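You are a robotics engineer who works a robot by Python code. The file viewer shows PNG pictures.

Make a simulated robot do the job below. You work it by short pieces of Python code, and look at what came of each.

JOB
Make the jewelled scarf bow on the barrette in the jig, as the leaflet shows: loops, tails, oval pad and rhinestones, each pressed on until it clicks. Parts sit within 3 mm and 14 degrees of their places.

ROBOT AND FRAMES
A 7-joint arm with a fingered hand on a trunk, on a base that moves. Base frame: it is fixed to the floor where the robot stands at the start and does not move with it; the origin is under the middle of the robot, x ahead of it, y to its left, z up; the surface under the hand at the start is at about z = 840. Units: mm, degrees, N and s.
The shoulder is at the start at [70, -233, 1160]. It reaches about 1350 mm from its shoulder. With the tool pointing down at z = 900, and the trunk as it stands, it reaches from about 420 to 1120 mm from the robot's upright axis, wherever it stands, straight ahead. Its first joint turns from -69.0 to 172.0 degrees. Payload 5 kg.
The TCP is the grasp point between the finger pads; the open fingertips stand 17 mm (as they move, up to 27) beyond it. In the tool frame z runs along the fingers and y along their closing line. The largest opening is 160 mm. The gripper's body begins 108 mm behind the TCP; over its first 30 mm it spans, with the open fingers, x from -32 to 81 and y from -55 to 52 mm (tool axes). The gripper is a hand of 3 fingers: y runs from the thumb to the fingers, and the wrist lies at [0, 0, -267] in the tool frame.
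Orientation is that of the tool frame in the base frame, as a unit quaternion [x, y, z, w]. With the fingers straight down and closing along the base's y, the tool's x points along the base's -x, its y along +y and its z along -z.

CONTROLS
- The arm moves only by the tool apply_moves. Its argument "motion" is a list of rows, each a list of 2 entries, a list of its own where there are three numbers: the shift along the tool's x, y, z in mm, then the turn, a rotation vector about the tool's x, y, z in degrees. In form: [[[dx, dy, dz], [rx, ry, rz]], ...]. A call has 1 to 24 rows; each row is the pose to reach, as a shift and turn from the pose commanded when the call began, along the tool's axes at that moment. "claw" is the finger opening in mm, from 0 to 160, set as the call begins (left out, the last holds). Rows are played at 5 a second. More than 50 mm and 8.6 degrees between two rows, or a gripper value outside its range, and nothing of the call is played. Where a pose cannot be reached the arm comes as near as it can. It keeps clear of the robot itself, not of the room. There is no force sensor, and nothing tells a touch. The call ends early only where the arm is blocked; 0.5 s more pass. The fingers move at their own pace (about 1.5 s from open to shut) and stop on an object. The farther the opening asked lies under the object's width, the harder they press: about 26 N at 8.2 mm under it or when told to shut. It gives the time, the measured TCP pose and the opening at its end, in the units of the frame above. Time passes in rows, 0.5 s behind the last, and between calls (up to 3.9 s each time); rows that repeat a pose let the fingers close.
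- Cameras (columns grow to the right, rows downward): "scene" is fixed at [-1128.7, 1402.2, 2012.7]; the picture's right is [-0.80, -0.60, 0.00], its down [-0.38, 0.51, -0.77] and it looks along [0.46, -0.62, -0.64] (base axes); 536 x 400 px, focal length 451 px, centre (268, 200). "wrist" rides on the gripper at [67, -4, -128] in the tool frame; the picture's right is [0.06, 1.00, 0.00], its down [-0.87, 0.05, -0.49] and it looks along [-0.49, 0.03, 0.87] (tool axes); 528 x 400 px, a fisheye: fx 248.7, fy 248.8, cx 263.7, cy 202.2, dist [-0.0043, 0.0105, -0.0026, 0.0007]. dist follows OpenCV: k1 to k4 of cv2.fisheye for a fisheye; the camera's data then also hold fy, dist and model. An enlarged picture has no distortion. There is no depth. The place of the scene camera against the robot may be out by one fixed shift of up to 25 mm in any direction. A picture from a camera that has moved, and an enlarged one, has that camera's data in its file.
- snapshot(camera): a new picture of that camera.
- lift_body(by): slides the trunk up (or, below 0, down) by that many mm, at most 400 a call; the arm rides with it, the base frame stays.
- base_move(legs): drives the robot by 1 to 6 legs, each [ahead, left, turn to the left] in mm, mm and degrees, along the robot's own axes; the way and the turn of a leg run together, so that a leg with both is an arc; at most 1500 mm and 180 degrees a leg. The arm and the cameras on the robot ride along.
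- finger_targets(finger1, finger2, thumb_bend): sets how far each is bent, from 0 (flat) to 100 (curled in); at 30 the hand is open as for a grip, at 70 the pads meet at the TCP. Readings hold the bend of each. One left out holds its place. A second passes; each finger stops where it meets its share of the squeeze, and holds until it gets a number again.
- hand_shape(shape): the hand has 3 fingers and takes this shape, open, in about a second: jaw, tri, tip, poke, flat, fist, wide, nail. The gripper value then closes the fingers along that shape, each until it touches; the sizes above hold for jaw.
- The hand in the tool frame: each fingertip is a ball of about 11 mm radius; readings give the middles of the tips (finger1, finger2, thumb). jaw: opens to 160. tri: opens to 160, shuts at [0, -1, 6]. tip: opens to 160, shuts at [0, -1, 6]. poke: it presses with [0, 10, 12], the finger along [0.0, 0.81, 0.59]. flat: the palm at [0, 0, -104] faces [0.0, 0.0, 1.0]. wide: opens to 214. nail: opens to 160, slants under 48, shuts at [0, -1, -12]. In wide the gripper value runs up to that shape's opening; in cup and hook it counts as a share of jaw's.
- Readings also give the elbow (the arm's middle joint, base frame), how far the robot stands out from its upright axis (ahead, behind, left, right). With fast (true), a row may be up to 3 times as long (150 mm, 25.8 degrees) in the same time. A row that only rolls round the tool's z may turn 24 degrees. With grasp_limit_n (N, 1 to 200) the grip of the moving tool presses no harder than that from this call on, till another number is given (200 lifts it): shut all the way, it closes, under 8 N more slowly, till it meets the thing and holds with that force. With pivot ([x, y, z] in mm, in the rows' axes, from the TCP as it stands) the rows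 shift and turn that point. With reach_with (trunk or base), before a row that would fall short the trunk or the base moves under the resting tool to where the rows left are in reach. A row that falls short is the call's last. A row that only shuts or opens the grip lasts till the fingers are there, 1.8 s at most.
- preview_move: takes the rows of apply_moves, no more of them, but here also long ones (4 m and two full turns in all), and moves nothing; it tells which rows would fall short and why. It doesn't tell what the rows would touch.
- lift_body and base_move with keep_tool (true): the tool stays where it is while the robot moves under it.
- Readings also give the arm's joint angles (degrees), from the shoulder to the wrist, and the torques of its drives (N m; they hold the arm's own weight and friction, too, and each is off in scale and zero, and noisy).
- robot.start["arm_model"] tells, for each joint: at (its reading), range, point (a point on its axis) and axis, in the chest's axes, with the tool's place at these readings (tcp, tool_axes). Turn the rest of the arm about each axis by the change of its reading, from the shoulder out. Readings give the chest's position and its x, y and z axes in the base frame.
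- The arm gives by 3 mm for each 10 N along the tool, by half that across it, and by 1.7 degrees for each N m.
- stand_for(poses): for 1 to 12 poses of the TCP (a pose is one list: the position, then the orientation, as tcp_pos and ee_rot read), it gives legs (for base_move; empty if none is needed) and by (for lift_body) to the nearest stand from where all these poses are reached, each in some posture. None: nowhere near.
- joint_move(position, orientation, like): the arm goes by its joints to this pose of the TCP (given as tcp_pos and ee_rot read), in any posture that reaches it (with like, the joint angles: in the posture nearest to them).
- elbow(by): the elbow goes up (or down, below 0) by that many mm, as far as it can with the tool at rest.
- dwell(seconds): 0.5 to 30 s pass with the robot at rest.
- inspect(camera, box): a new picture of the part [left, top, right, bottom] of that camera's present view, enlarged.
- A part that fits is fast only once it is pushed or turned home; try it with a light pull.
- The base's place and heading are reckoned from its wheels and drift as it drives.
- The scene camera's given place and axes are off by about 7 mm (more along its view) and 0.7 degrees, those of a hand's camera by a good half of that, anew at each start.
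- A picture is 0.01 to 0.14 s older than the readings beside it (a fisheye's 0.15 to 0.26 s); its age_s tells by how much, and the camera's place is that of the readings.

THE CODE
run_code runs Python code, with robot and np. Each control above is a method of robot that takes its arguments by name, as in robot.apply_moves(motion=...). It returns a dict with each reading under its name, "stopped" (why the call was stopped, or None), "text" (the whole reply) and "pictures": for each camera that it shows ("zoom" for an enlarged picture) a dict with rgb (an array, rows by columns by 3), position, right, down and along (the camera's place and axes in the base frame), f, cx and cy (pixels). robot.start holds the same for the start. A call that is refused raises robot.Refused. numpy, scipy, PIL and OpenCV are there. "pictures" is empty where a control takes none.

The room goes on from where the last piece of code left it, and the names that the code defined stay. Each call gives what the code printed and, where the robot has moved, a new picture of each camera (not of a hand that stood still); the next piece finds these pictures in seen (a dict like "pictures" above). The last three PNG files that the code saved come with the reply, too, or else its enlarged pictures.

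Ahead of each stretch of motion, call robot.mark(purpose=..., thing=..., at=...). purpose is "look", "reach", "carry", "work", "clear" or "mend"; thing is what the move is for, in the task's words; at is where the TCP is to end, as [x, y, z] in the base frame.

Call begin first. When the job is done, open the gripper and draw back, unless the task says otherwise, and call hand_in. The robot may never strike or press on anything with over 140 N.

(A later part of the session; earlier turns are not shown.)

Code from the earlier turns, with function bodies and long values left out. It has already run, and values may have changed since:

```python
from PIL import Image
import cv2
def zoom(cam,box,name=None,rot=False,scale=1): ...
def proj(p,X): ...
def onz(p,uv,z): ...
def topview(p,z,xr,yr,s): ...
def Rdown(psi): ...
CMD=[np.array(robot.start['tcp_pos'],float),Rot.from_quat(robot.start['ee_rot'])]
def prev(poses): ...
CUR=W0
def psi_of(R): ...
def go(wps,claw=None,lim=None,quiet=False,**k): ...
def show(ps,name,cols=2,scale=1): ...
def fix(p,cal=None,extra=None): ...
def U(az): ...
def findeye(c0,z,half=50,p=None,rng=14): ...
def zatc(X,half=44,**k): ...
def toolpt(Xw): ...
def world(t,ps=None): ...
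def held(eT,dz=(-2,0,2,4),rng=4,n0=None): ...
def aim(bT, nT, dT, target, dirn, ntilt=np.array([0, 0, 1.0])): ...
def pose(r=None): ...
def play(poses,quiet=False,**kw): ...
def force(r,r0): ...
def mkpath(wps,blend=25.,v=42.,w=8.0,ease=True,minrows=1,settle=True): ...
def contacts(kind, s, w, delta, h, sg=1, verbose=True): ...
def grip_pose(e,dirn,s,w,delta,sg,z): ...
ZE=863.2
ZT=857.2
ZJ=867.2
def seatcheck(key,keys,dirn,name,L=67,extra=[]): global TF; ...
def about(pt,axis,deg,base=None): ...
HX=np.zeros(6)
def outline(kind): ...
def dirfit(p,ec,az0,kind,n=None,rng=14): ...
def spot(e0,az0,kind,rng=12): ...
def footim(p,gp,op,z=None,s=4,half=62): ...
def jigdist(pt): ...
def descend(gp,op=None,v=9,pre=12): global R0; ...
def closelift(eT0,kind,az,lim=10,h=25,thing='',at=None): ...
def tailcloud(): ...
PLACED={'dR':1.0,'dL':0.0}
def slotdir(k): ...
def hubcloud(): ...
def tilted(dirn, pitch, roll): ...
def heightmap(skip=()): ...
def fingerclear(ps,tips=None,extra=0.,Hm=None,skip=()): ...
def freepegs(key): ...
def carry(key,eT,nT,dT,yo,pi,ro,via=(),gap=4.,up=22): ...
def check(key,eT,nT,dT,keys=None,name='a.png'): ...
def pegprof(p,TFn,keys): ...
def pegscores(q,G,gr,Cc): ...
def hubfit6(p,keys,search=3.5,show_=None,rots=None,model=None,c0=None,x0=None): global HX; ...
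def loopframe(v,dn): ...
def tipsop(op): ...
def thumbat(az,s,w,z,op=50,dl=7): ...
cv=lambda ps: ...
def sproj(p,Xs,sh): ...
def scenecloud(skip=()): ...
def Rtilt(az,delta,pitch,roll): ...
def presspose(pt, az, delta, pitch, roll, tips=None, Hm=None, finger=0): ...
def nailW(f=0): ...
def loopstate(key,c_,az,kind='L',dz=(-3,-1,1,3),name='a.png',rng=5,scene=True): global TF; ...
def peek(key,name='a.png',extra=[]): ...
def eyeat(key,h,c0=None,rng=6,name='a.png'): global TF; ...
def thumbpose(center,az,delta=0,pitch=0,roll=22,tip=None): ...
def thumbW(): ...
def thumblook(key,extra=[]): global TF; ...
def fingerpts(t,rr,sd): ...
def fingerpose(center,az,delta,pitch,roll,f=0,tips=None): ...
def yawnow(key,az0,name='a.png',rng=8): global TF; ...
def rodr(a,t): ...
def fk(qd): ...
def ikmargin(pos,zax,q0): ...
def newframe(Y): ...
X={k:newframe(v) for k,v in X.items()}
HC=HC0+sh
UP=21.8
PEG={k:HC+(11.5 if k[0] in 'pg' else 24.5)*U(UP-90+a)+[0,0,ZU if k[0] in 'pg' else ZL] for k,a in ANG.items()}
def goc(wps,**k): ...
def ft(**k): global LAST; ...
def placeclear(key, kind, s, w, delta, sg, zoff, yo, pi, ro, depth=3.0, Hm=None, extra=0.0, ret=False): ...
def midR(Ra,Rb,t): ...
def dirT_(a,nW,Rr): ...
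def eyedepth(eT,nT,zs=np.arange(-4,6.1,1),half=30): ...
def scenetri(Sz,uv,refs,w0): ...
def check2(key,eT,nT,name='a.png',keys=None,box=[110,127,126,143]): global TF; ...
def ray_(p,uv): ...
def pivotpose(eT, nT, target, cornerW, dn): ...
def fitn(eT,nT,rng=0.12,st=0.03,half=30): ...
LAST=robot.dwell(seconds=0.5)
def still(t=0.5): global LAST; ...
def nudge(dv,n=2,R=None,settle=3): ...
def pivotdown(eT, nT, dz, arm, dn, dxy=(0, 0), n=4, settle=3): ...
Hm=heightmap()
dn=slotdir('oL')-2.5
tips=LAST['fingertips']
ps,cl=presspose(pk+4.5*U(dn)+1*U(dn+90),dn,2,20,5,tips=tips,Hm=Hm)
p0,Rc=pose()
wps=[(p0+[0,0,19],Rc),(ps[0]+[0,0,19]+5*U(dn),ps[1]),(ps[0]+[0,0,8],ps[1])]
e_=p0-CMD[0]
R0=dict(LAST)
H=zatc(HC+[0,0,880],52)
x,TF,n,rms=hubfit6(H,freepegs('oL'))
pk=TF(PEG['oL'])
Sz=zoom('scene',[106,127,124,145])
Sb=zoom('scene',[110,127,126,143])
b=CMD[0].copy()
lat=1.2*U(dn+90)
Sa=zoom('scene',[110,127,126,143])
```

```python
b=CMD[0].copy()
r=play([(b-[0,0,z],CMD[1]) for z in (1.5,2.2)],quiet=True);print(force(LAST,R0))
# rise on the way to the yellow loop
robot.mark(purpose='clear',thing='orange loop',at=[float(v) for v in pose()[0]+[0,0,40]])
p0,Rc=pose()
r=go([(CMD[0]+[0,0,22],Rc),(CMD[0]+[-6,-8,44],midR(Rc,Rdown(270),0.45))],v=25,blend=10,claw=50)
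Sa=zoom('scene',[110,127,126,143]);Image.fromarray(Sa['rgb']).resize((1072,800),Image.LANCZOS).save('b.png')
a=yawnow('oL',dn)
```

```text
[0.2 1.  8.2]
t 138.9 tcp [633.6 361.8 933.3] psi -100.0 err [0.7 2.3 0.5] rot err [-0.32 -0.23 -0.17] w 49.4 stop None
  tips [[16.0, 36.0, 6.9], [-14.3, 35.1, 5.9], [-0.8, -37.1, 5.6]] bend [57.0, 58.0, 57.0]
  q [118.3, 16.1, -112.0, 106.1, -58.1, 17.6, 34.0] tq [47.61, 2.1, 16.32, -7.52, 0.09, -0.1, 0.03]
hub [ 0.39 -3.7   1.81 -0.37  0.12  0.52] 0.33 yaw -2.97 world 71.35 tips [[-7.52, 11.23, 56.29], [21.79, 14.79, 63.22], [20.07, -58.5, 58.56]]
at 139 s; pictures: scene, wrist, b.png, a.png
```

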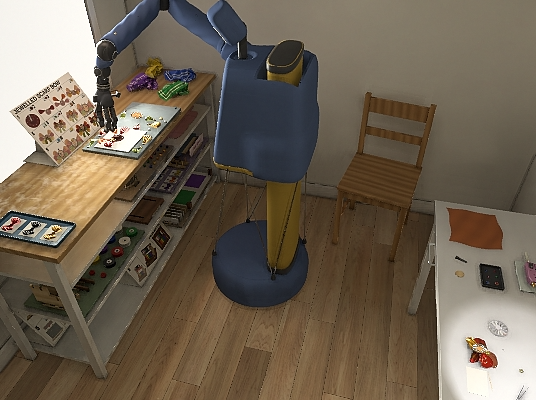

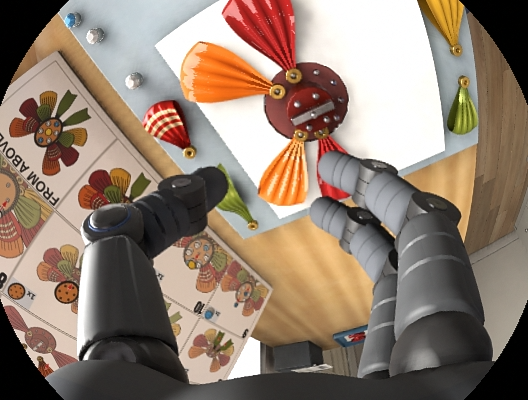

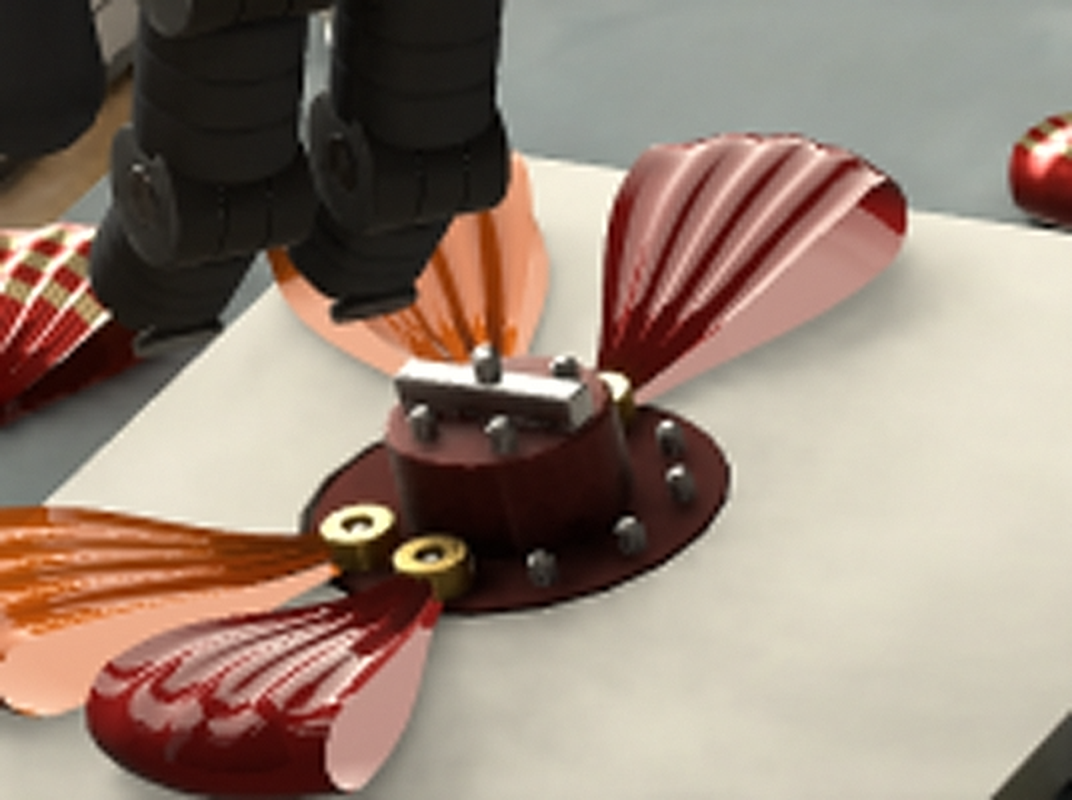

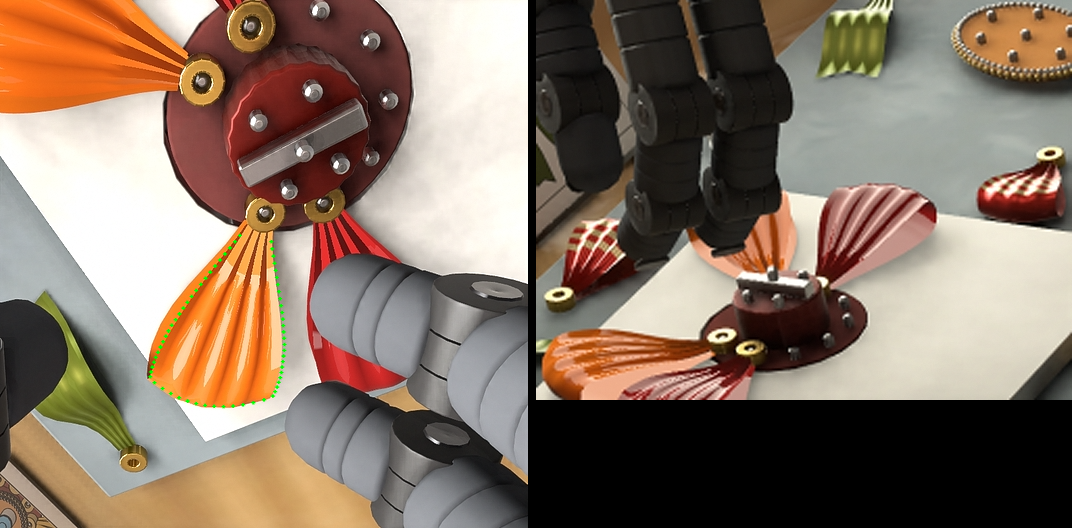

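```python
PLACED['oL']=-3.0
# scene camera offset from the hub pegs
Sb=zoom('scene',[110,127,126,143])
refs=[(PEG['dL']+[0,0,1.3],(429/2,552/2)),(PEG['yL'],(539/2,553/2)),(PEG['c'],(486/2,349/2)),(PEG['pL'],(420/2,409/2)),(PEG['gL'],(498/2,420/2))]
off=np.mean([np.array(u_)-proj(Sb,X_)[0] for X_,u_ in refs],0);print(off/25)
SOFF=off/25
def sfix(Sp):
    q=dict(Sp);k=Sp['f']/451.1;q['cx']=Sp['cx']+SOFF[0]*k;q['cy']=Sp['cy']+SOFF[1]*k;return q
Sw=zoom('scene',[122,108,170,156])
im=topview(sfix(Sw),ZT+8,(410,680),(60,400),3)
for x_ in range(420,680,20):cv2.putText(im,str(x_),(0,int((680-x_)*3)+4),0,0.4,(255,0,255),1)
for y_ in range(60,400,20):cv2.putText(im,str(y_),(int((400-y_)*3)-10,10),0,0.4,(255,0,255),1)
Image.fromarray(im).save('a.png');Image.fromarray(Sw['rgb']).resize((1072,800),Image.LANCZOS).save('b.png')
```

```text
[1.5373912  2.63333547]
at 139 s; pictures: a.png, b.png
```

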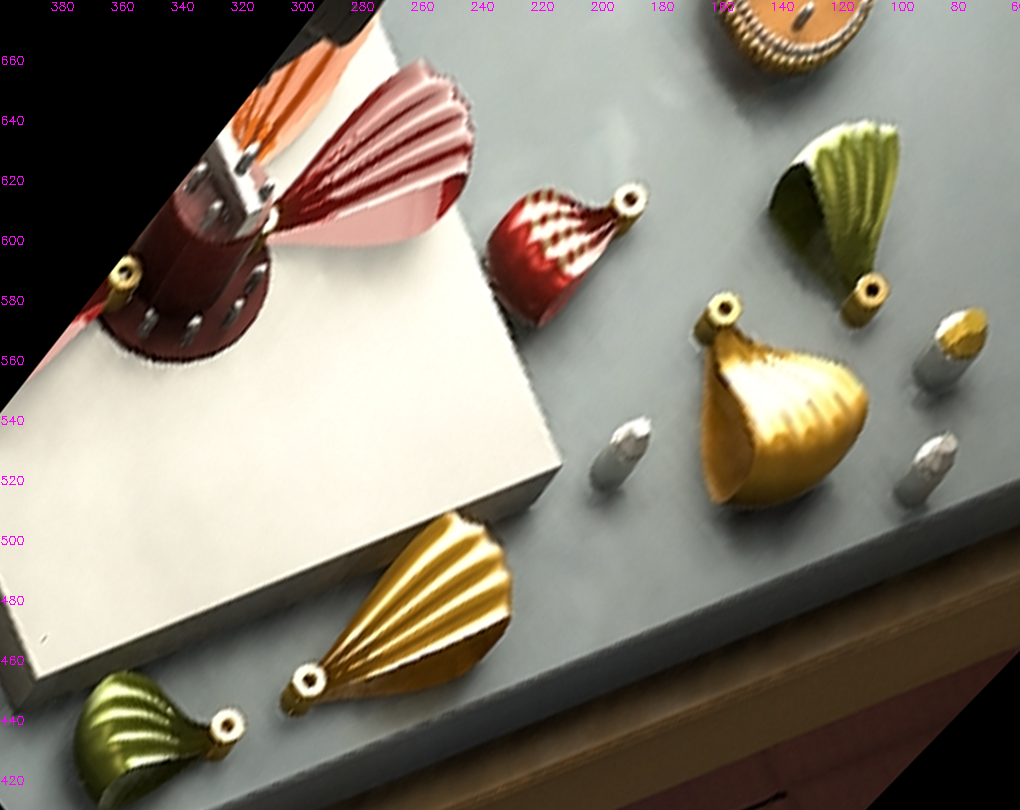

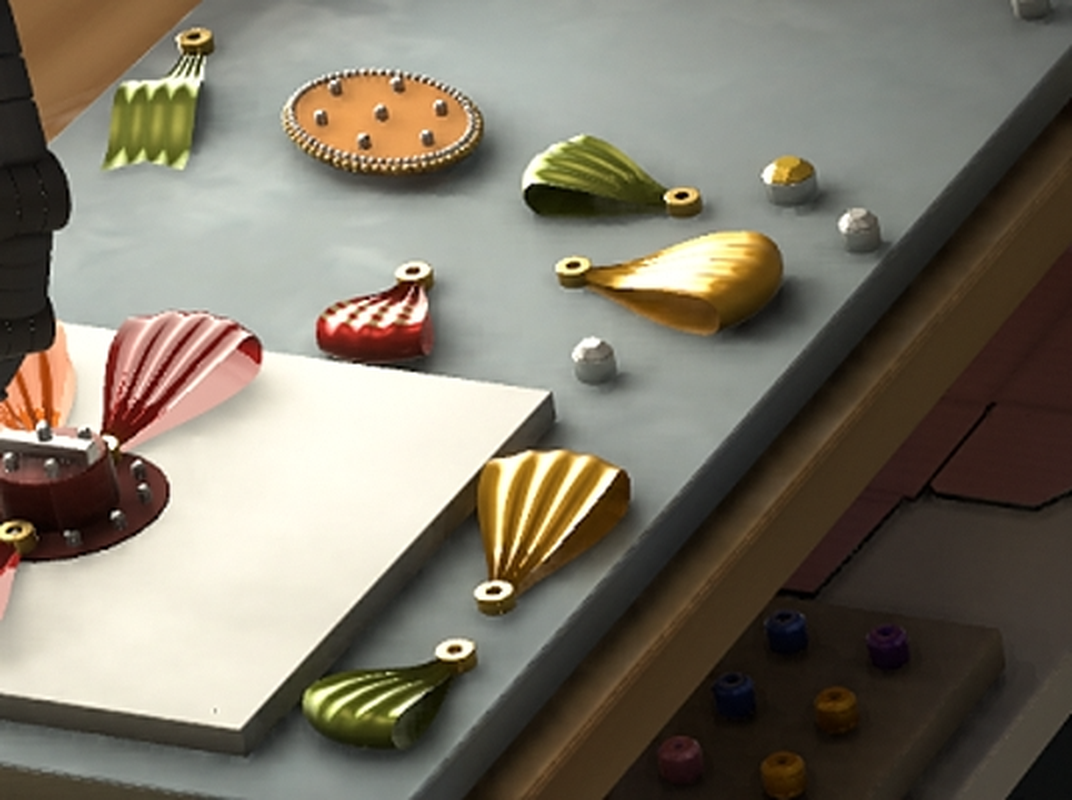

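```python
SOFF=off/16
def gridview(p,z,xr,yr,s,step=20):
    im=topview(p,z,xr,yr,s);ov=im.copy()
    for x_ in range(int(np.ceil(xr[0]/step)*step),int(xr[1]),step):cv2.line(ov,(0,int((xr[1]-x_)*s)),(im.shape[1],int((xr[1]-x_)*s)),(0,255,255),1)
    for y_ in range(int(np.ceil(yr[0]/step)*step),int(yr[1]),step):cv2.line(ov,(int((yr[1]-y_)*s),0),(int((yr[1]-y_)*s),im.shape[0]),(0,255,255),1)
    im=cv2.addWeighted(im,.75,ov,.25,0)
    for x_ in range(int(np.ceil(xr[0]/step)*step),int(xr[1]),step):cv2.putText(im,str(x_),(0,int((xr[1]-x_)*s)+4),0,0.4,(255,0,255),1)
    for y_ in range(int(np.ceil(yr[0]/step)*step),int(yr[1]),step):cv2.putText(im,str(y_),(int((yr[1]-y_)*s)-10,10),0,0.4,(255,0,255),1)
    return im
q=sfix(Sw)
for nm,uv,z in (('jig FR',(552,391),ZJ),('jig FL',(243,733),ZJ),('eY2',(493,592),ZE),('eG1',(455,650),ZE),('eY1',(573,266),ZE),('eG2',(682,196),ZE),('eP1',(413,270),ZE),('eT2',(195,37),ZE),('w1',(594,345),ZT+11),('w2',(860,215),ZT+11),('ys',(790,165),ZT+11),('pad',(380,108),869.6),('trayF',(760,405),ZT),('trayF2',(480,720),ZT)):
    w=onz(q,np.array(uv)/2,z);print(nm,np.round(w,1),'hub frame',np.round([(w[:2]-HC[:2])@U(UP-90)[:2],(w[:2]-HC[:2])@U(UP)[:2]],1))
Image.fromarray(gridview(fix(CUR),ZT+8,(410,680),(100,400),3)).save('a.png')
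```

```text
jig FR [536.4 207.5 867.2] hub frame [  95.3 -107.9]
jig FL [461.9 384.3 867.2] hub frame [ -96.5 -111.4]
eY2 [469.  289.3 863.2] hub frame [  -5.7 -140.2]
eG1 [453.6 316.5 863.2] hub frame [ -36.6 -144.3]
eY1 [594.7 149.2 863.2] hub frame [171.1 -75.5]
eG2 [601.1  99.5 863.2] hub frame [219.7 -88. ]
eP1 [631.9 180.3 863.2] hub frame [156.1 -29.3]
eT2 [805.1 122.9 863.2] hub frame [273.6 110.1]
w1 [545.6 182.9 868.2] hub frame [ 121.6 -108.5]
w2 [540.7  80.3 868.2] hub frame [ 215.1 -151.2]
ys [581.6  71.6 868.2] hub frame [ 238.3 -116.4]
pad [710.2 125.6 869.6] hub frame [235.9  23. ]
trayF [494.9 165.2 857.2] hub frame [ 119.2 -162.2]
trayF2 [427.8 330.9 857.2] hub frame [ -59.6 -162.9]
at 139 s; pictures: a.png
```

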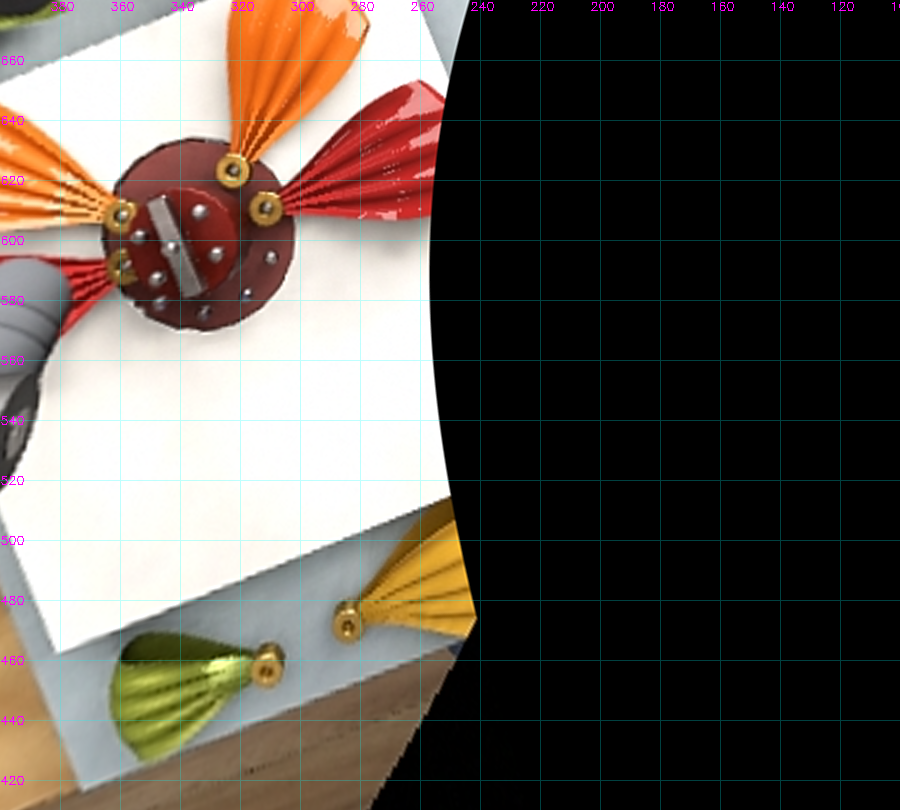

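```python
eY=np.array([594,148.5,ZE]);azY=202.
gp=grip_pose(eY,azY,47.5,-1,6.5,1,875)
p0,Rc=pose();hv=(gp[0]+[0,0,30],gp[1])
wps=[(np.r_[gp[0][:2]+0.2*(p0[:2]-gp[0][:2]),935],midR(Rc,gp[1],0.85)),hv]
robot.mark(purpose='reach',thing='yellow loop',at=[float(a) for a in gp[0]])
r=goc(wps,claw=46,lim=10,blend=25);still()
eY,azY,Fz,im=spot(eY,azY,'L')
gp=grip_pose(eY,azY,47.5,-1,6.5,1,875)
show([im,footim(CUR,gp,46,half=66)],'a.png')
print(np.round(gp[0]-pose()[0],1),psi_of(gp[1]),psi_of(pose()[1]))
```

```text
t 143.1 tcp [547.8 131.9 903.3] psi 28.2 err [-1.3  1.2 -0.6] rot err [-0.04  0.07  0.02] w 47.1 stop None
  tips [[15.0, 33.3, 5.9], [-15.1, 32.5, 5.6], [0.2, -35.1, 3.6]] bend [59.0, 59.0, 58.0]
  q [132.4, 23.8, -127.3, 131.4, -52.3, 17.7, -85.8] tq [37.35, -1.14, 12.38, -7.73, -0.28, 0.05, 0.4]
eyelet [590.75 147.25 863.2 ] 17.5 dir 200.4
[ -1.   -1.1 -29.3] 26.87500000000002 28.266321082043515
at 144 s; pictures: scene, wrist, a.png
```

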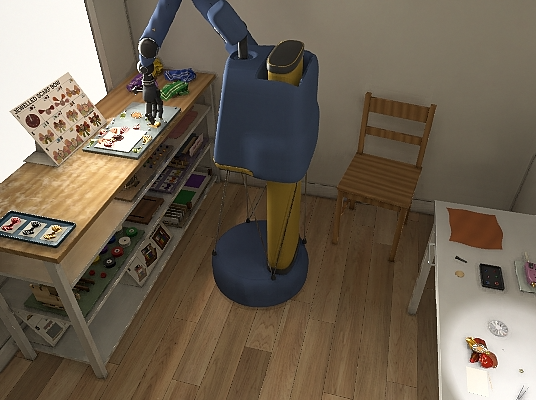

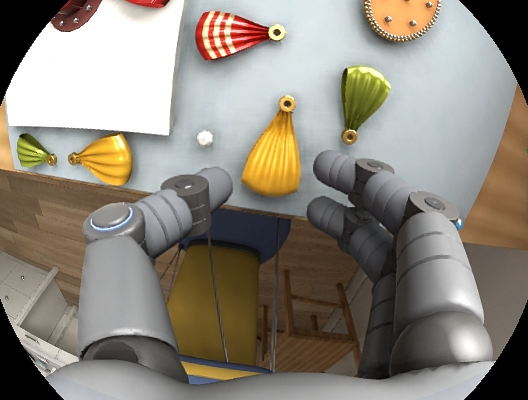

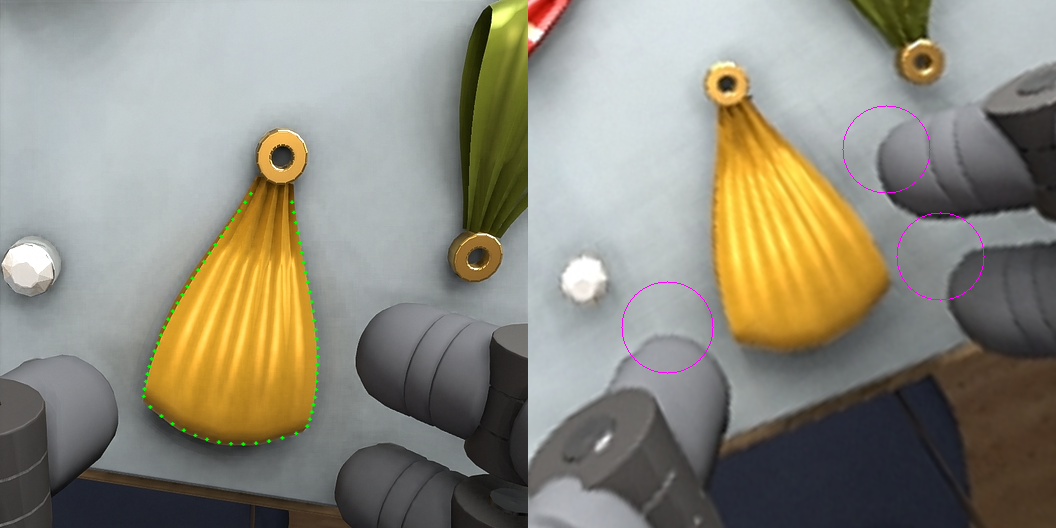

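```python
V1=dict(CUR);ims=[]
for nm,e0,az0,kd in (('eP1',[628,179,ZE],118,'S'),('eG2',[597,98.5,ZE],16,'S'),('eY2',[467,288,ZE],-60,'L')):
    e_,a_,Fz_,im_=spot(np.array(e0,float),az0,kd,rng=8);ims.append(im_);X[nm]=e_;X['az'+nm[1:]]=a_
show(ims,'b.png',cols=3)
Zs=zatc([543,182,865],24);Image.fromarray(Zs['rgb']).save('c.png')
descend(gp);still()
e2,az2,Fz,im=spot(eY,azY,'L',rng=5)
print('eyelet in tool',np.round(toolpt(e2),2),'grip offset',loopframe(pose()[0]-e2,az2))
show([im,zoom('scene',[145,110,170,135])],'a.png')
```

```text
eyelet [627.95 178.65 863.2 ] 17.4 dir 123.8
eyelet [596.45  97.65 863.2 ] 12.8 dir 19.1
eyelet [466.75 288.55 863.2 ] 7.5 dir -62.0
t 145.3 tcp [548.3 131.3 877.7] psi 26.9 err [0.2 1.8 3.2] rot err [-0.38  0.15 -0.07] w 47.0 stop None
  tips [[14.5, 33.9, 5.8], [-15.1, 33.9, 6.0], [-0.9, -35.1, 5.2]] bend [58.0, 58.0, 58.0]
  q [127.7, 24.4, -125.3, 131.3, -55.5, 14.3, -84.8] tq [38.21, -2.27, 10.51, -2.92, -0.12, 0.21, 0.18]
  force [ 1.8 -0.1  1. ] pose [547.7 130.4 876.5] aim [545.9 131.6 875. ]
eyelet [590.85 146.35 863.2 ] 16.7 dir 200.4
eyelet in tool [45.67  5.06 13.75] grip offset [45.97  0.11 13.69]
at 146 s; pictures: scene, wrist, b.png, c.png, a.png
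```

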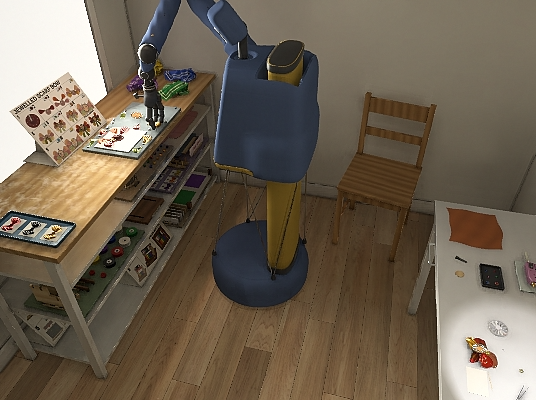

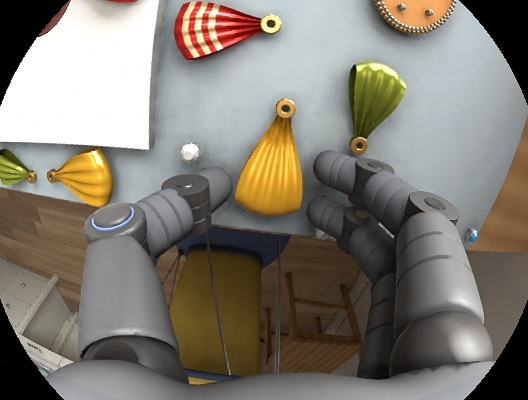

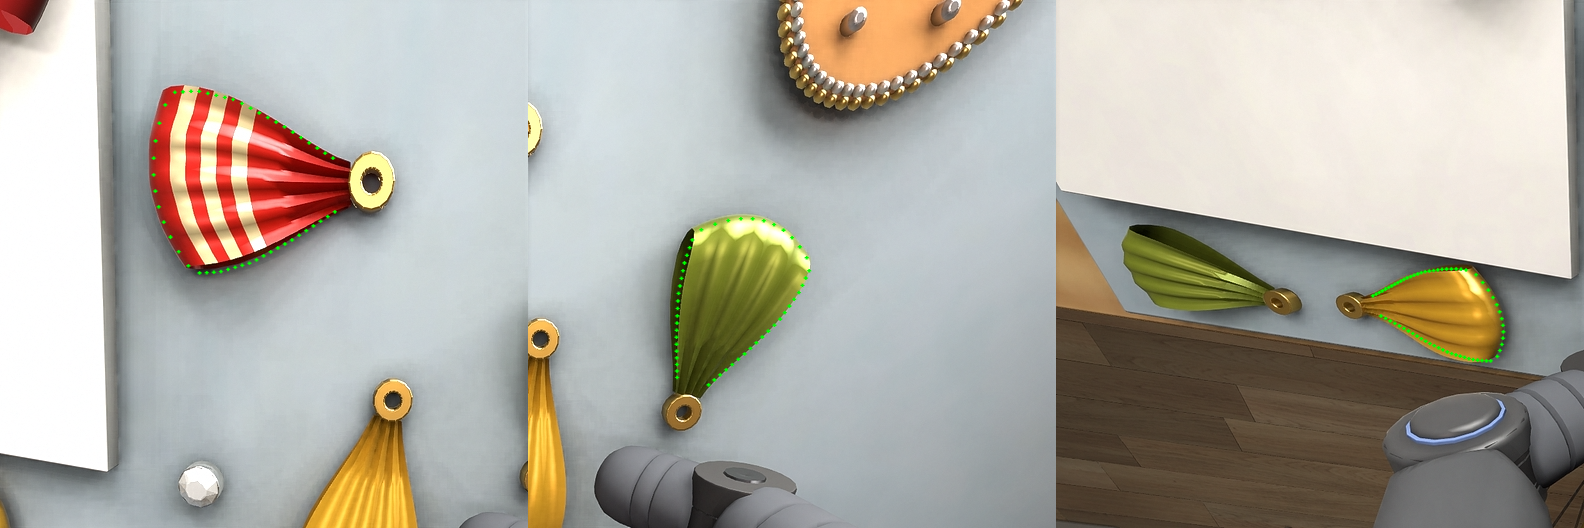

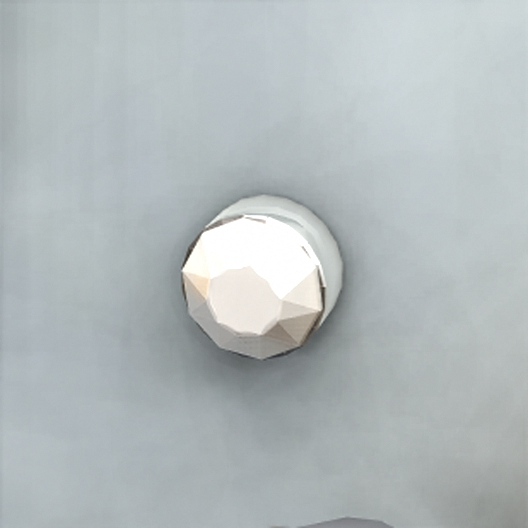

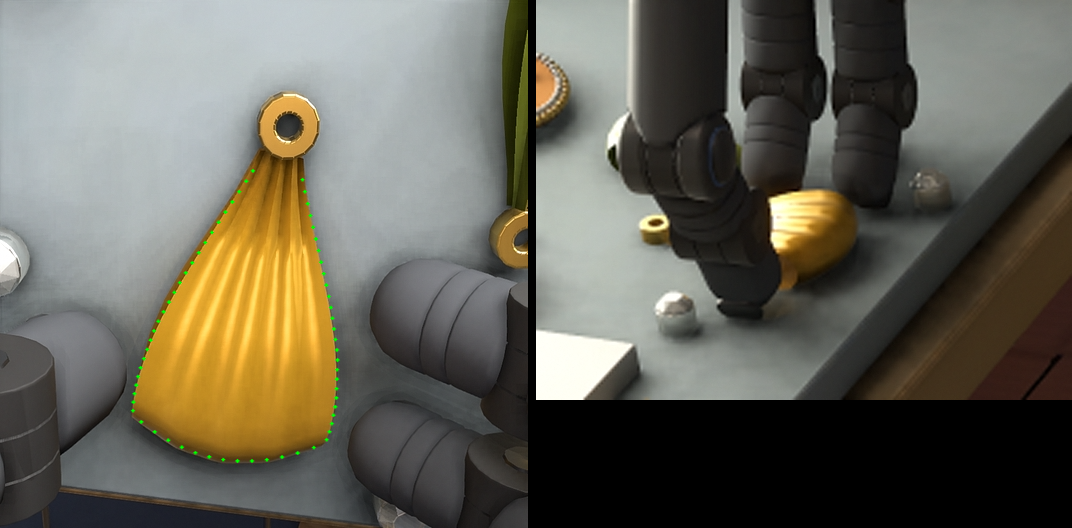

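```python
for s_ in (46,48):
    print(s_);cs=contacts('L',s_,0,6.5,13.3)
Hm=heightmap()
for yo in(0,3):
    for pi,ro in((11,-6),(12.5,-7.5),(12,-10),(14,-6)):
        print(yo,pi,ro,placeclear('yL','L',46,0,6.5,1,19.5,yo,pi,ro,Hm=Hm),placeclear('yL','L',46,0,6.5,1,19.5,yo,pi,ro,Hm=Hm,extra=5))
```

```text
46
   inner y 27.0 ball [28.  25.1 13.3] touch [32.8 15.6 10.7] off-normal 24 nz 0.23
   outer y 30.2 ball [57.5 31.7 13.3] touch [57.2 20.8 13.2] off-normal 8 nz 0.01
   thumb y 32.2 ball [ 49.6 -32.   13.3] touch [ 50.7 -20.4  12.5] off-normal 12 nz 0.07
48
   inner y 27.8 ball [29.9 25.9 13.3] touch [34.4 16.2 11.2] off-normal 21 nz 0.19
   outer y 30.0 ball [59.5 31.5 13.3] touch [58.1 20.7 12.6] off-normal 15 nz 0.07
   thumb y 32.4 ball [ 51.7 -32.2  13.3] touch [ 52.3 -20.6  12.5] off-normal 11 nz 0.07
0 11 -6 [ 5.6 10.5 -0.8] [ 5.   9.8 -0.6]
0 12.5 -7.5 [ 5.4 10.8  1.3] [ 4.7 10.1  1.8]
0 12 -10 [4.1 8.9 2.8] [3.1 7.9 3.3]
0 14 -6 [ 6.7 13.   1.4] [ 6.  12.4  1.7]
3 11 -6 [ 5.6 10.5 -0.6] [ 5.   9.8 -0.4]
3 12.5 -7.5 [ 5.4 10.8  1.5] [ 4.7 10.1  2. ]
3 12 -10 [4.1 8.9 3. ] [3.1 7.9 3.5]
3 14 -6 [ 6.7 13.   1.6] [ 6.  12.4  1.9]
at 146 s; pictures: none, as the robot has not moved
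```

```python
def closelift(eT0,kind,az,lim=10,h=25,thing='',at=None,box=[190,80,370,260]):
    r=play([(CMD[0]+[0,0,-0.002*i],CMD[1]) for i in range(1,5)],claw=0,grasp_limit_n=lim)
    F1=zoom('wrist',box)
    e1,s1,_=findeye(world(eT0),ZE,half=30,rng=4);global ETRAY;ETRAY=toolpt(e1);print('closed: eT on tray',np.round(ETRAY,2))
    robot.mark(purpose='carry',thing=thing,at=[float(a) for a in at])
    r=play([(CMD[0]+[0,0,z*h/25],CMD[1]) for z in(2.5,8,16,23,25,25.1)])
    F2=zoom('wrist',box)
    eT,nT,sc,iv=held(ETRAY,dz=(-2,0,2,4,6));Rr=pose()[1]
    a,im=dirfit(F2,world(eT),az,kind,n=Rr.apply(nT));dT=dirT_(a,Rr.apply(nT),Rr)
    print('eT',np.round(eT,2),'nT',np.round(nT,3),round(sc,1),'dir %.1f'%a,'delta %.1f'%((psi_of(Rr)-180-a+180)%360-180))
    show([F1,im,iv],'a.png',cols=3);return eT,nT,dT
cl,tp,tips=placeclear('yL','L',46,0,6.5,1,19.5,0,12,-10,Hm=Hm,ret=True)
print(np.round(tp[0],1),prev([tp])['text'])
eT,nT,dT=closelift(toolpt(e2),'L',az2,10,thing='yellow loop',at=tp[0])
```

```text
[542.2 360.5 898.8] every row is in reach
fingertips at the last pose, as now bent (base frame): [[542.0, 329.0, 884.0], [515.0, 339.0, 888.0], [555.0, 395.0, 901.0]]
t 147.1 tcp [548.4 131.  877.9] psi 26.9 err [0.3 1.5 3.4] rot err [-0.35  0.04 -0.07] w 32.8 stop None
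  tips [[14.2, 25.0, 5.5], [-15.0, 31.0, 6.8], [0.1, -25.6, 3.9]] bend [63.0, 60.0, 62.0]
  q [127.7, 24.4, -125.3, 131.3, -55.5, 14.5, -84.9] tq [36.94, -1.96, 10.72, -4.97, 0.08, 0.11, 0.24]
closed: eT on tray [44.4   4.58 13.47]
t 148.6 tcp [548.9 132.2 899.5] psi 26.9 err [ 0.8  2.7 -0.1] rot err [-0.13  0.09 -0.07] w 32.1 stop None
  tips [[14.2, 25.0, 5.5], [-15.4, 30.7, 7.1], [-0.1, -26.1, 5.3]] bend [63.0, 60.0, 62.0]
  q [129.6, 25.2, -123.9, 131.3, -56.3, 17.0, -84.9] tq [37.64, -1.82, 12.7, -5.97, -0.34, 0.01, -0.05]
eT [43.77  3.94 15.44] nT [ 0.071  0.02  -0.997] 19.7 dir 204.6 delta 2.3
at 149 s; pictures: scene, wrist, a.png
```

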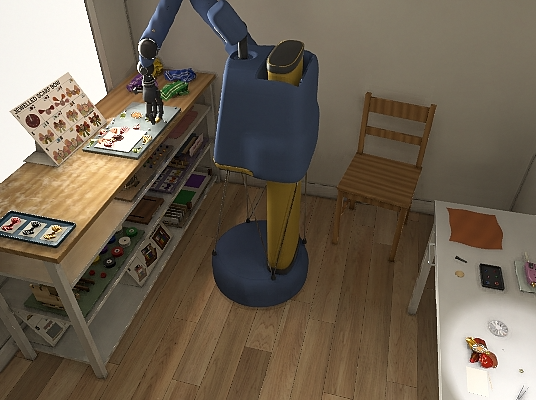

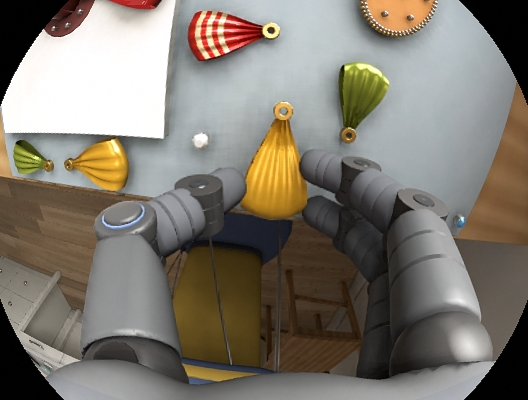

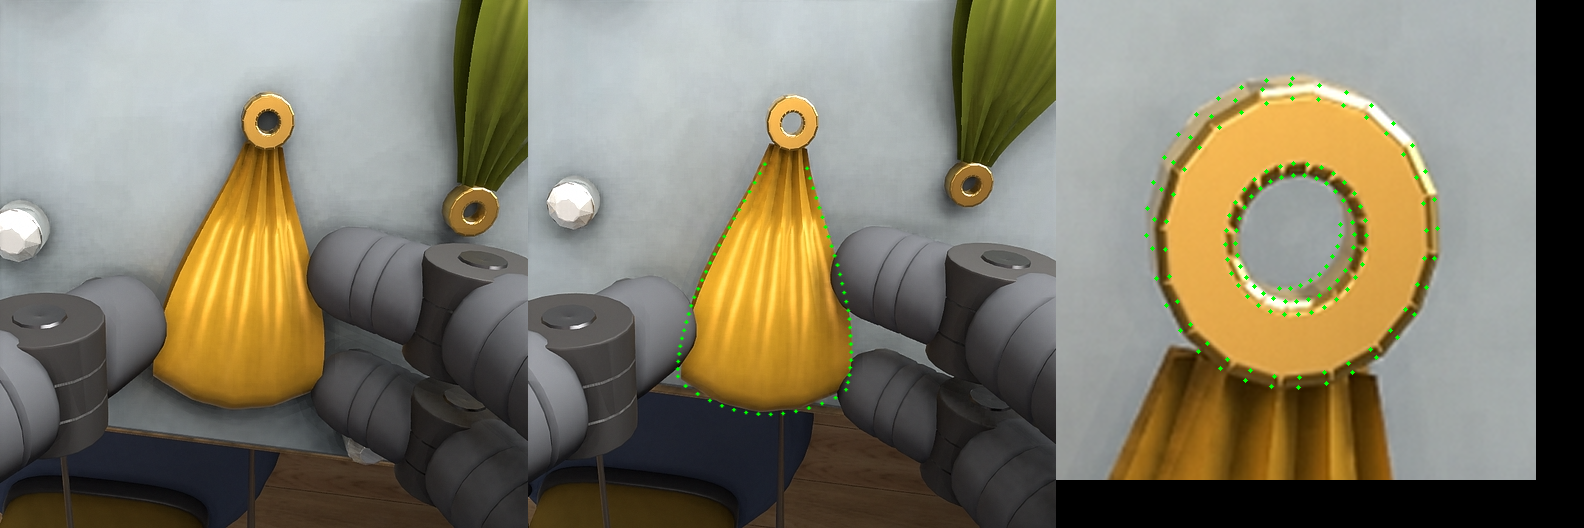

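```python
nT=np.array([0.055,0.02,-0.998]);nT/=np.linalg.norm(nT);dT=dT-nT*(dT@nT)
HX[5]=0.5
for yo in(0,2):
  for pi,ro in((8,-8),(9,-9),(10,-8),(10,-10),(11,-9),(12,-10)):
    dn=slotdir('yL')+yo;tp=aim(eT-6*nT,nT,dT,PEG['yL']-[0,0,3.3],dn,tilted(dn,pi,ro))
    print(yo,pi,ro,fingerclear(tp,Hm=Hm),fingerclear(tp,Hm=Hm,extra=5))
```

```text
0 8 -8 [ 3.6  3.5 -5. ] [ 2.9  2.9 -4.8]
0 9 -9 [ 3.5  3.8 -3.6] [ 2.8  3.1 -3.5]
0 10 -8 [ 4.3  5.2 -3.6] [ 3.6  4.6 -3.5]
0 10 -10 [ 3.4  4.1 -2.2] [ 2.6  3.3 -2.1]
0 11 -9 [ 4.2  5.5 -2.2] [ 3.5  4.8 -2.2]
0 12 -10 [ 4.1  5.8 -0.9] [ 3.3  5.  -0.8]
2 8 -8 [ 3.6  3.5 -4.8] [ 2.9  2.9 -4.9]
2 9 -9 [ 3.5  3.8 -3.5] [ 2.8  3.1 -3.5]
2 10 -8 [ 4.3  5.2 -3.4] [ 3.6  4.6 -3.6]
2 10 -10 [ 3.4  4.1 -2.2] [ 2.6  3.3 -2. ]
2 11 -9 [ 4.2  5.5 -2.2] [ 3.5  4.8 -2.1]
2 12 -10 [ 4.1  5.8 -0.8] [ 3.3  5.  -0.8]
at 149 s; pictures: none, as the robot has not moved
```

```python
def besttilt(key,eT,nT,dT,yo,depth=3.,need=1.2,extra=4,Hm=None,rolls=np.arange(-18,18.1,1),pitches=np.arange(0,24.1,1),tips=None):
    out=[];dn=slotdir(key)+yo
    for pi in pitches:
        for ro in rolls:
            out.append((np.hypot(pi,ro),pi,ro))
    res=[]
    for t,pi,ro in sorted(out):
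        tp=aim(eT-6*nT,nT,dT,TF(PEG[key])-[0,0,depth],dn,tilted(dn,pi,ro))
        c=fingerclear(tp,tips,Hm=Hm)
        if c.min()<need:continue
        c2=fingerclear(tp,tips,Hm=Hm,extra=extra)
        if c2.min()>=need-0.7:
            res.append((pi,ro,round(t,1),c,c2))
            if len(res)>=3:break
    return res
TF=lambda Y:np.array(Y)+[-0.3,-1,0]
Hm=heightmap()
for yo in(0,2,4):print(yo,besttilt('yL',eT,nT,dT,yo,Hm=Hm,rolls=np.arange(-18,0,1.),pitches=np.arange(6,20,1.)))
```

```text
0 [(np.float64(11.0), np.float64(-11.0), np.float64(15.6), array([3.6, 4.7, 1.7]), array([2.9, 4. , 2. ])), (np.float64(10.0), np.float64(-12.0), np.float64(15.6), array([2.8, 3.3, 1.7]), array([2.1, 2.5, 1.9])), (np.float64(12.0), np.float64(-10.0), np.float64(15.6), array([4.4, 6.1, 1.7]), array([3.8, 5.4, 1.7]))]
2 [(np.float64(11.0), np.float64(-11.0), np.float64(15.6), array([3.6, 4.7, 1.9]), array([2.9, 4. , 1.9])), (np.float64(10.0), np.float64(-12.0), np.float64(15.6), array([2.8, 3.3, 1.9]), array([2.1, 2.5, 2. ])), (np.float64(12.0), np.float64(-10.0), np.float64(15.6), array([4.4, 6.1, 2. ]), array([3.8, 5.4, 1.9]))]
4 [(np.float64(10.0), np.float64(-11.0), np.float64(14.9), array([3.3, 3.8, 1.3]), array([2.6, 3.1, 1.2])), (np.float64(11.0), np.float64(-10.0), np.float64(14.9), array([4.1, 5.3, 1.3]), array([3.4, 4.6, 1.2])), (np.float64(9.0), np.float64(-12.0), np.float64(15.0), array([2.5, 2.4, 1.3]), array([1.7, 1.6, 1.2]))]
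at 149 s; pictures: none, as the robot has not moved
```

```python
dn=slotdir('yL')+1;tp=aim(eT-6*nT,nT,dT,TF(PEG['yL'])+[0,0,6],dn,tilted(dn,11,-11))
p0,Rc=pose()
wps=[(np.array([p0[0]-12,p0[1]+45,932]),midR(Rc,tp[1],0.2)),(np.r_[tp[0][:2]+6*U(dn)[:2],tp[0][2]+24],midR(Rc,tp[1],0.97)),tp]
for q_ in mkpath(wps,v=34,blend=20):print(np.round(q_[0],0),np.round(world(eT-6*nT,q_),0),fingerclear(q_,Hm=Hm))
r=goc(wps,v=34,blend=20);still()
eT,d=check2('yL',eT,nT)
Rr=pose()[1];Fz=zoom('wrist',[190,70,380,260]);a,im=dirfit(Fz,world(eT),dn,'L',n=Rr.apply(nT),rng=6);print('yaw',a-slotdir('yL'))
Sz=zoom('scene',[110,127,126,143]);Image.fromarray(Sz['rgb']).resize((1072,800),Image.LANCZOS).save('b.png')
```

```text
[545. 141. 908.] [586. 156. 886.] [22.1 20.5 22.8]
[539. 167. 925.] [581. 178. 903.] [38.8 37.3 41. ]
[537. 198. 932.] [580. 205. 909.] [44.4 43.  48.4]
[537. 230. 931.] [580. 232. 908.] [42.9 41.7 48.8]
[537. 262. 931.] [580. 260. 907.] [41.5 40.6 49.1]
[537. 294. 930.] [579. 288. 906.] [40.  39.6 49.3]
[538. 327. 930.] [577. 315. 904.] [38.6 38.7 49.4]
[538. 359. 929.] [576. 343. 902.] [36.9 37.6 35.3]
[541. 365. 912.] [578. 349. 885.] [19.8 20.8 17.6]
[543. 364. 905.] [580. 347. 878.] [12.9 14.  11. ]
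[543. 364. 905.] [580. 347. 878.] [12.6 13.7 10.7]
t 151.3 tcp [540.7 364.3 901.5] psi -24.7 err [-1.6  1.6 -0.7] rot err [-0.22 -0.05 -0.28] w 26.5 stop None
  tips [[15.7, 21.1, 5.6], [-14.8, 25.7, 5.0], [-0.5, -20.3, 3.5]] bend [65.0, 62.0, 65.0]
  q [119.3, 13.3, -113.5, 114.4, -51.8, 14.2, -29.9] tq [44.46, 4.55, 14.95, -6.92, 0.06, -0.26, -0.02]
[(np.float64(15.4), np.float64(11.06))]
hub [-0.49  0.01 -0.06 -0.05  0.03 -0.28] 0.1 eT [43.11  3.77 15.35] eyelet bottom - peg top [-1.71  0.84  3.21] loopframe [1.9  0.15 3.21]
yaw -3.597524695472515
at 152 s; pictures: scene, wrist, a.png, b.png
```

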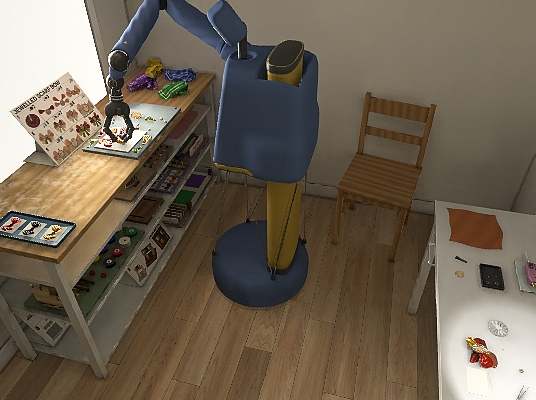

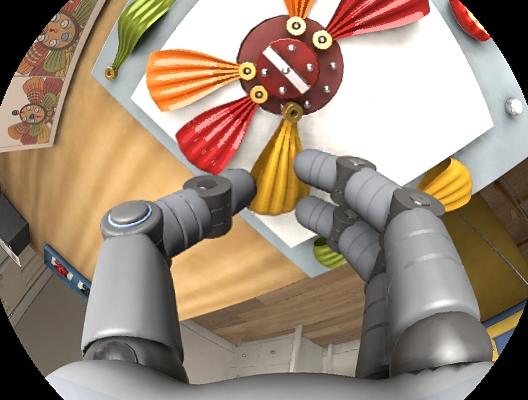

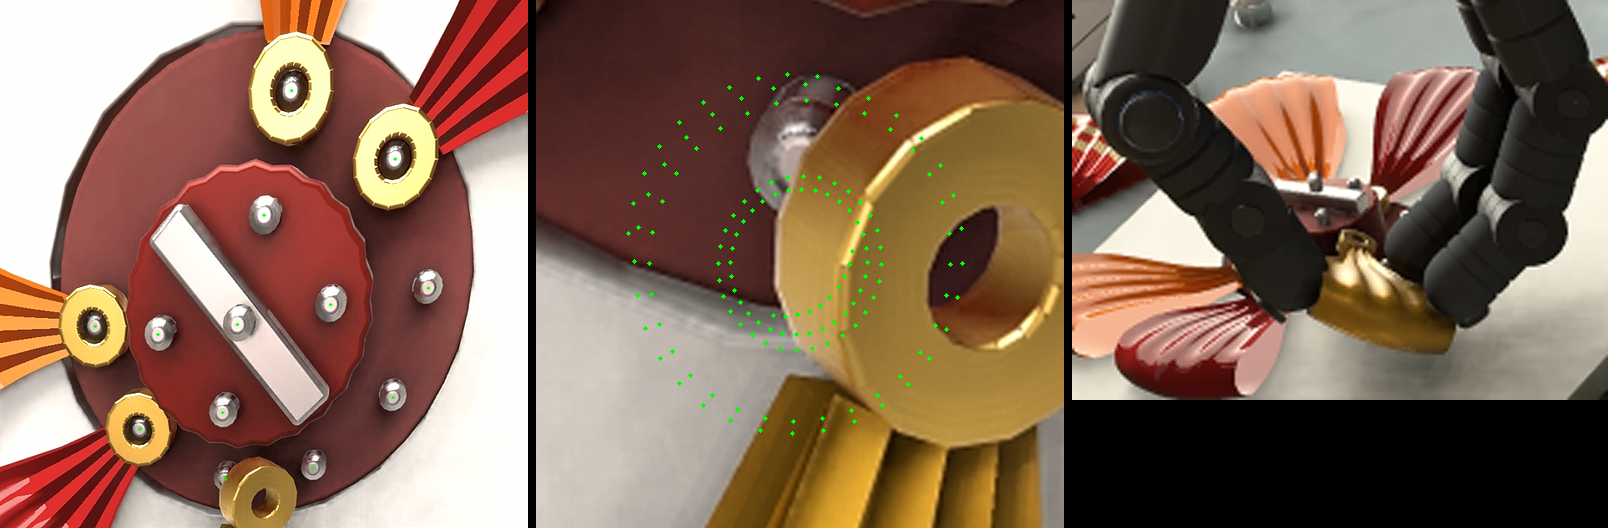

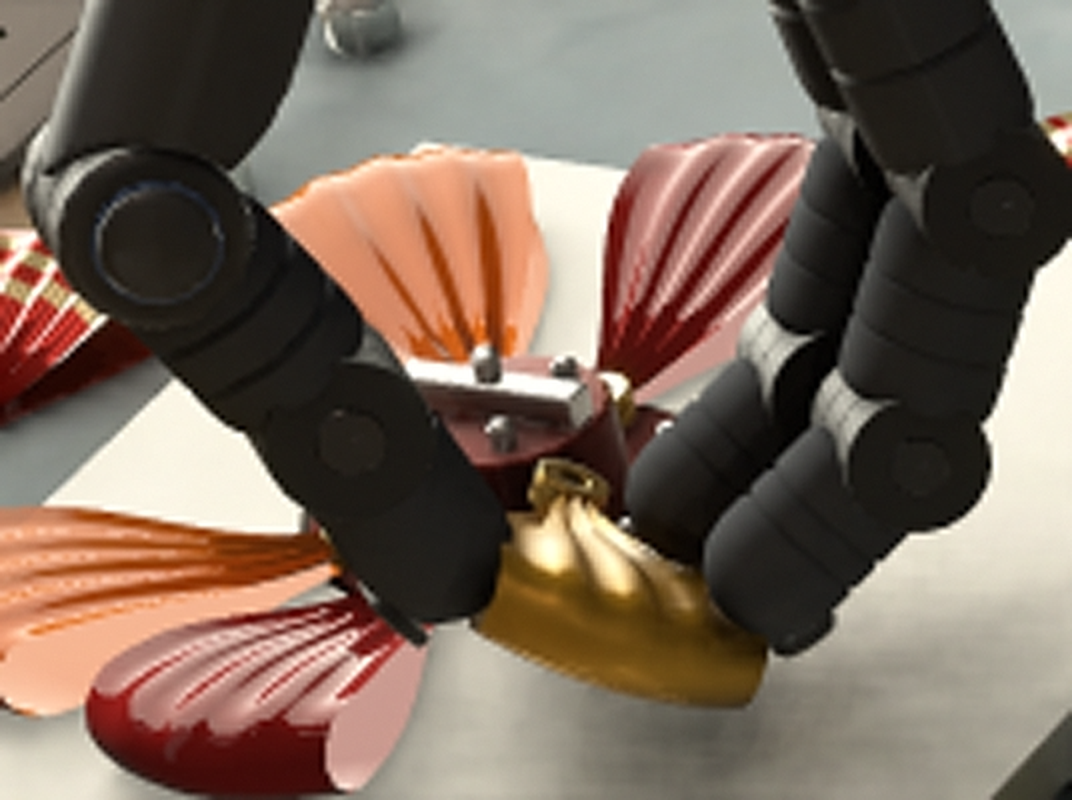

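```python
p=zatc(world(eT),30);q=fix(p);Rr=pose()[1]
Image.fromarray(p['rgb']).save('b.png')
c0,s,_=findeye(world([44,9,12]),world([44,9,12])[2],p=p,rng=5)
eT_=toolpt(c0);n_=np.array([-0.05,0.3,-0.95]);n_/=np.linalg.norm(n_)
for it in range(2):
    eT_,iv=eyedepth(eT_,n_,np.arange(-6,6.1,1.5))
    eT_,n_,sc,iv=fitn(eT_,n_);print(eT_,n_,sc)
Fz=zoom('wrist',[205,85,345,240]);a,im=dirfit(Fz,world(eT_),dn,'L',n=Rr.apply(n_),rng=12)
show([iv,im],'a.png');print(a-slotdir('yL'),loopframe(Rr.apply(n_),dn))
```

```text
[(np.float64(6.0), np.float64(15.61)), (np.float64(7.4), np.float64(15.91)), (np.float64(8.9), np.float64(16.39)), (np.float64(10.4), np.float64(16.66)), (np.float64(11.9), np.float64(16.84)), (np.float64(13.3), np.float64(16.88)), (np.float64(14.8), np.float64(16.7)), (np.float64(16.3), np.float64(16.03)), (np.float64(17.8), np.float64(15.36))]
[43.28813849 10.05546681 13.34049361] [-0.07855256  0.30020086 -0.95063607] 17.069069
[(np.float64(7.4), np.float64(16.2)), (np.float64(8.9), np.float64(16.62)), (np.float64(10.4), np.float64(16.93)), (np.float64(11.9), np.float64(17.13)), (np.float64(13.3), np.float64(17.01)), (np.float64(14.8), np.float64(16.68)), (np.float64(16.3), np.float64(16.02)), (np.float64(17.8), np.float64(15.37)), (np.float64(19.2), np.float64(15.08))]
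[43.48867665  9.86259507 11.86621532] [-0.07855256  0.30020086 -0.95063607] 17.004217
1.902475304527485 [-0.06  0.46  0.88]
at 152 s; pictures: b.png, a.png
```

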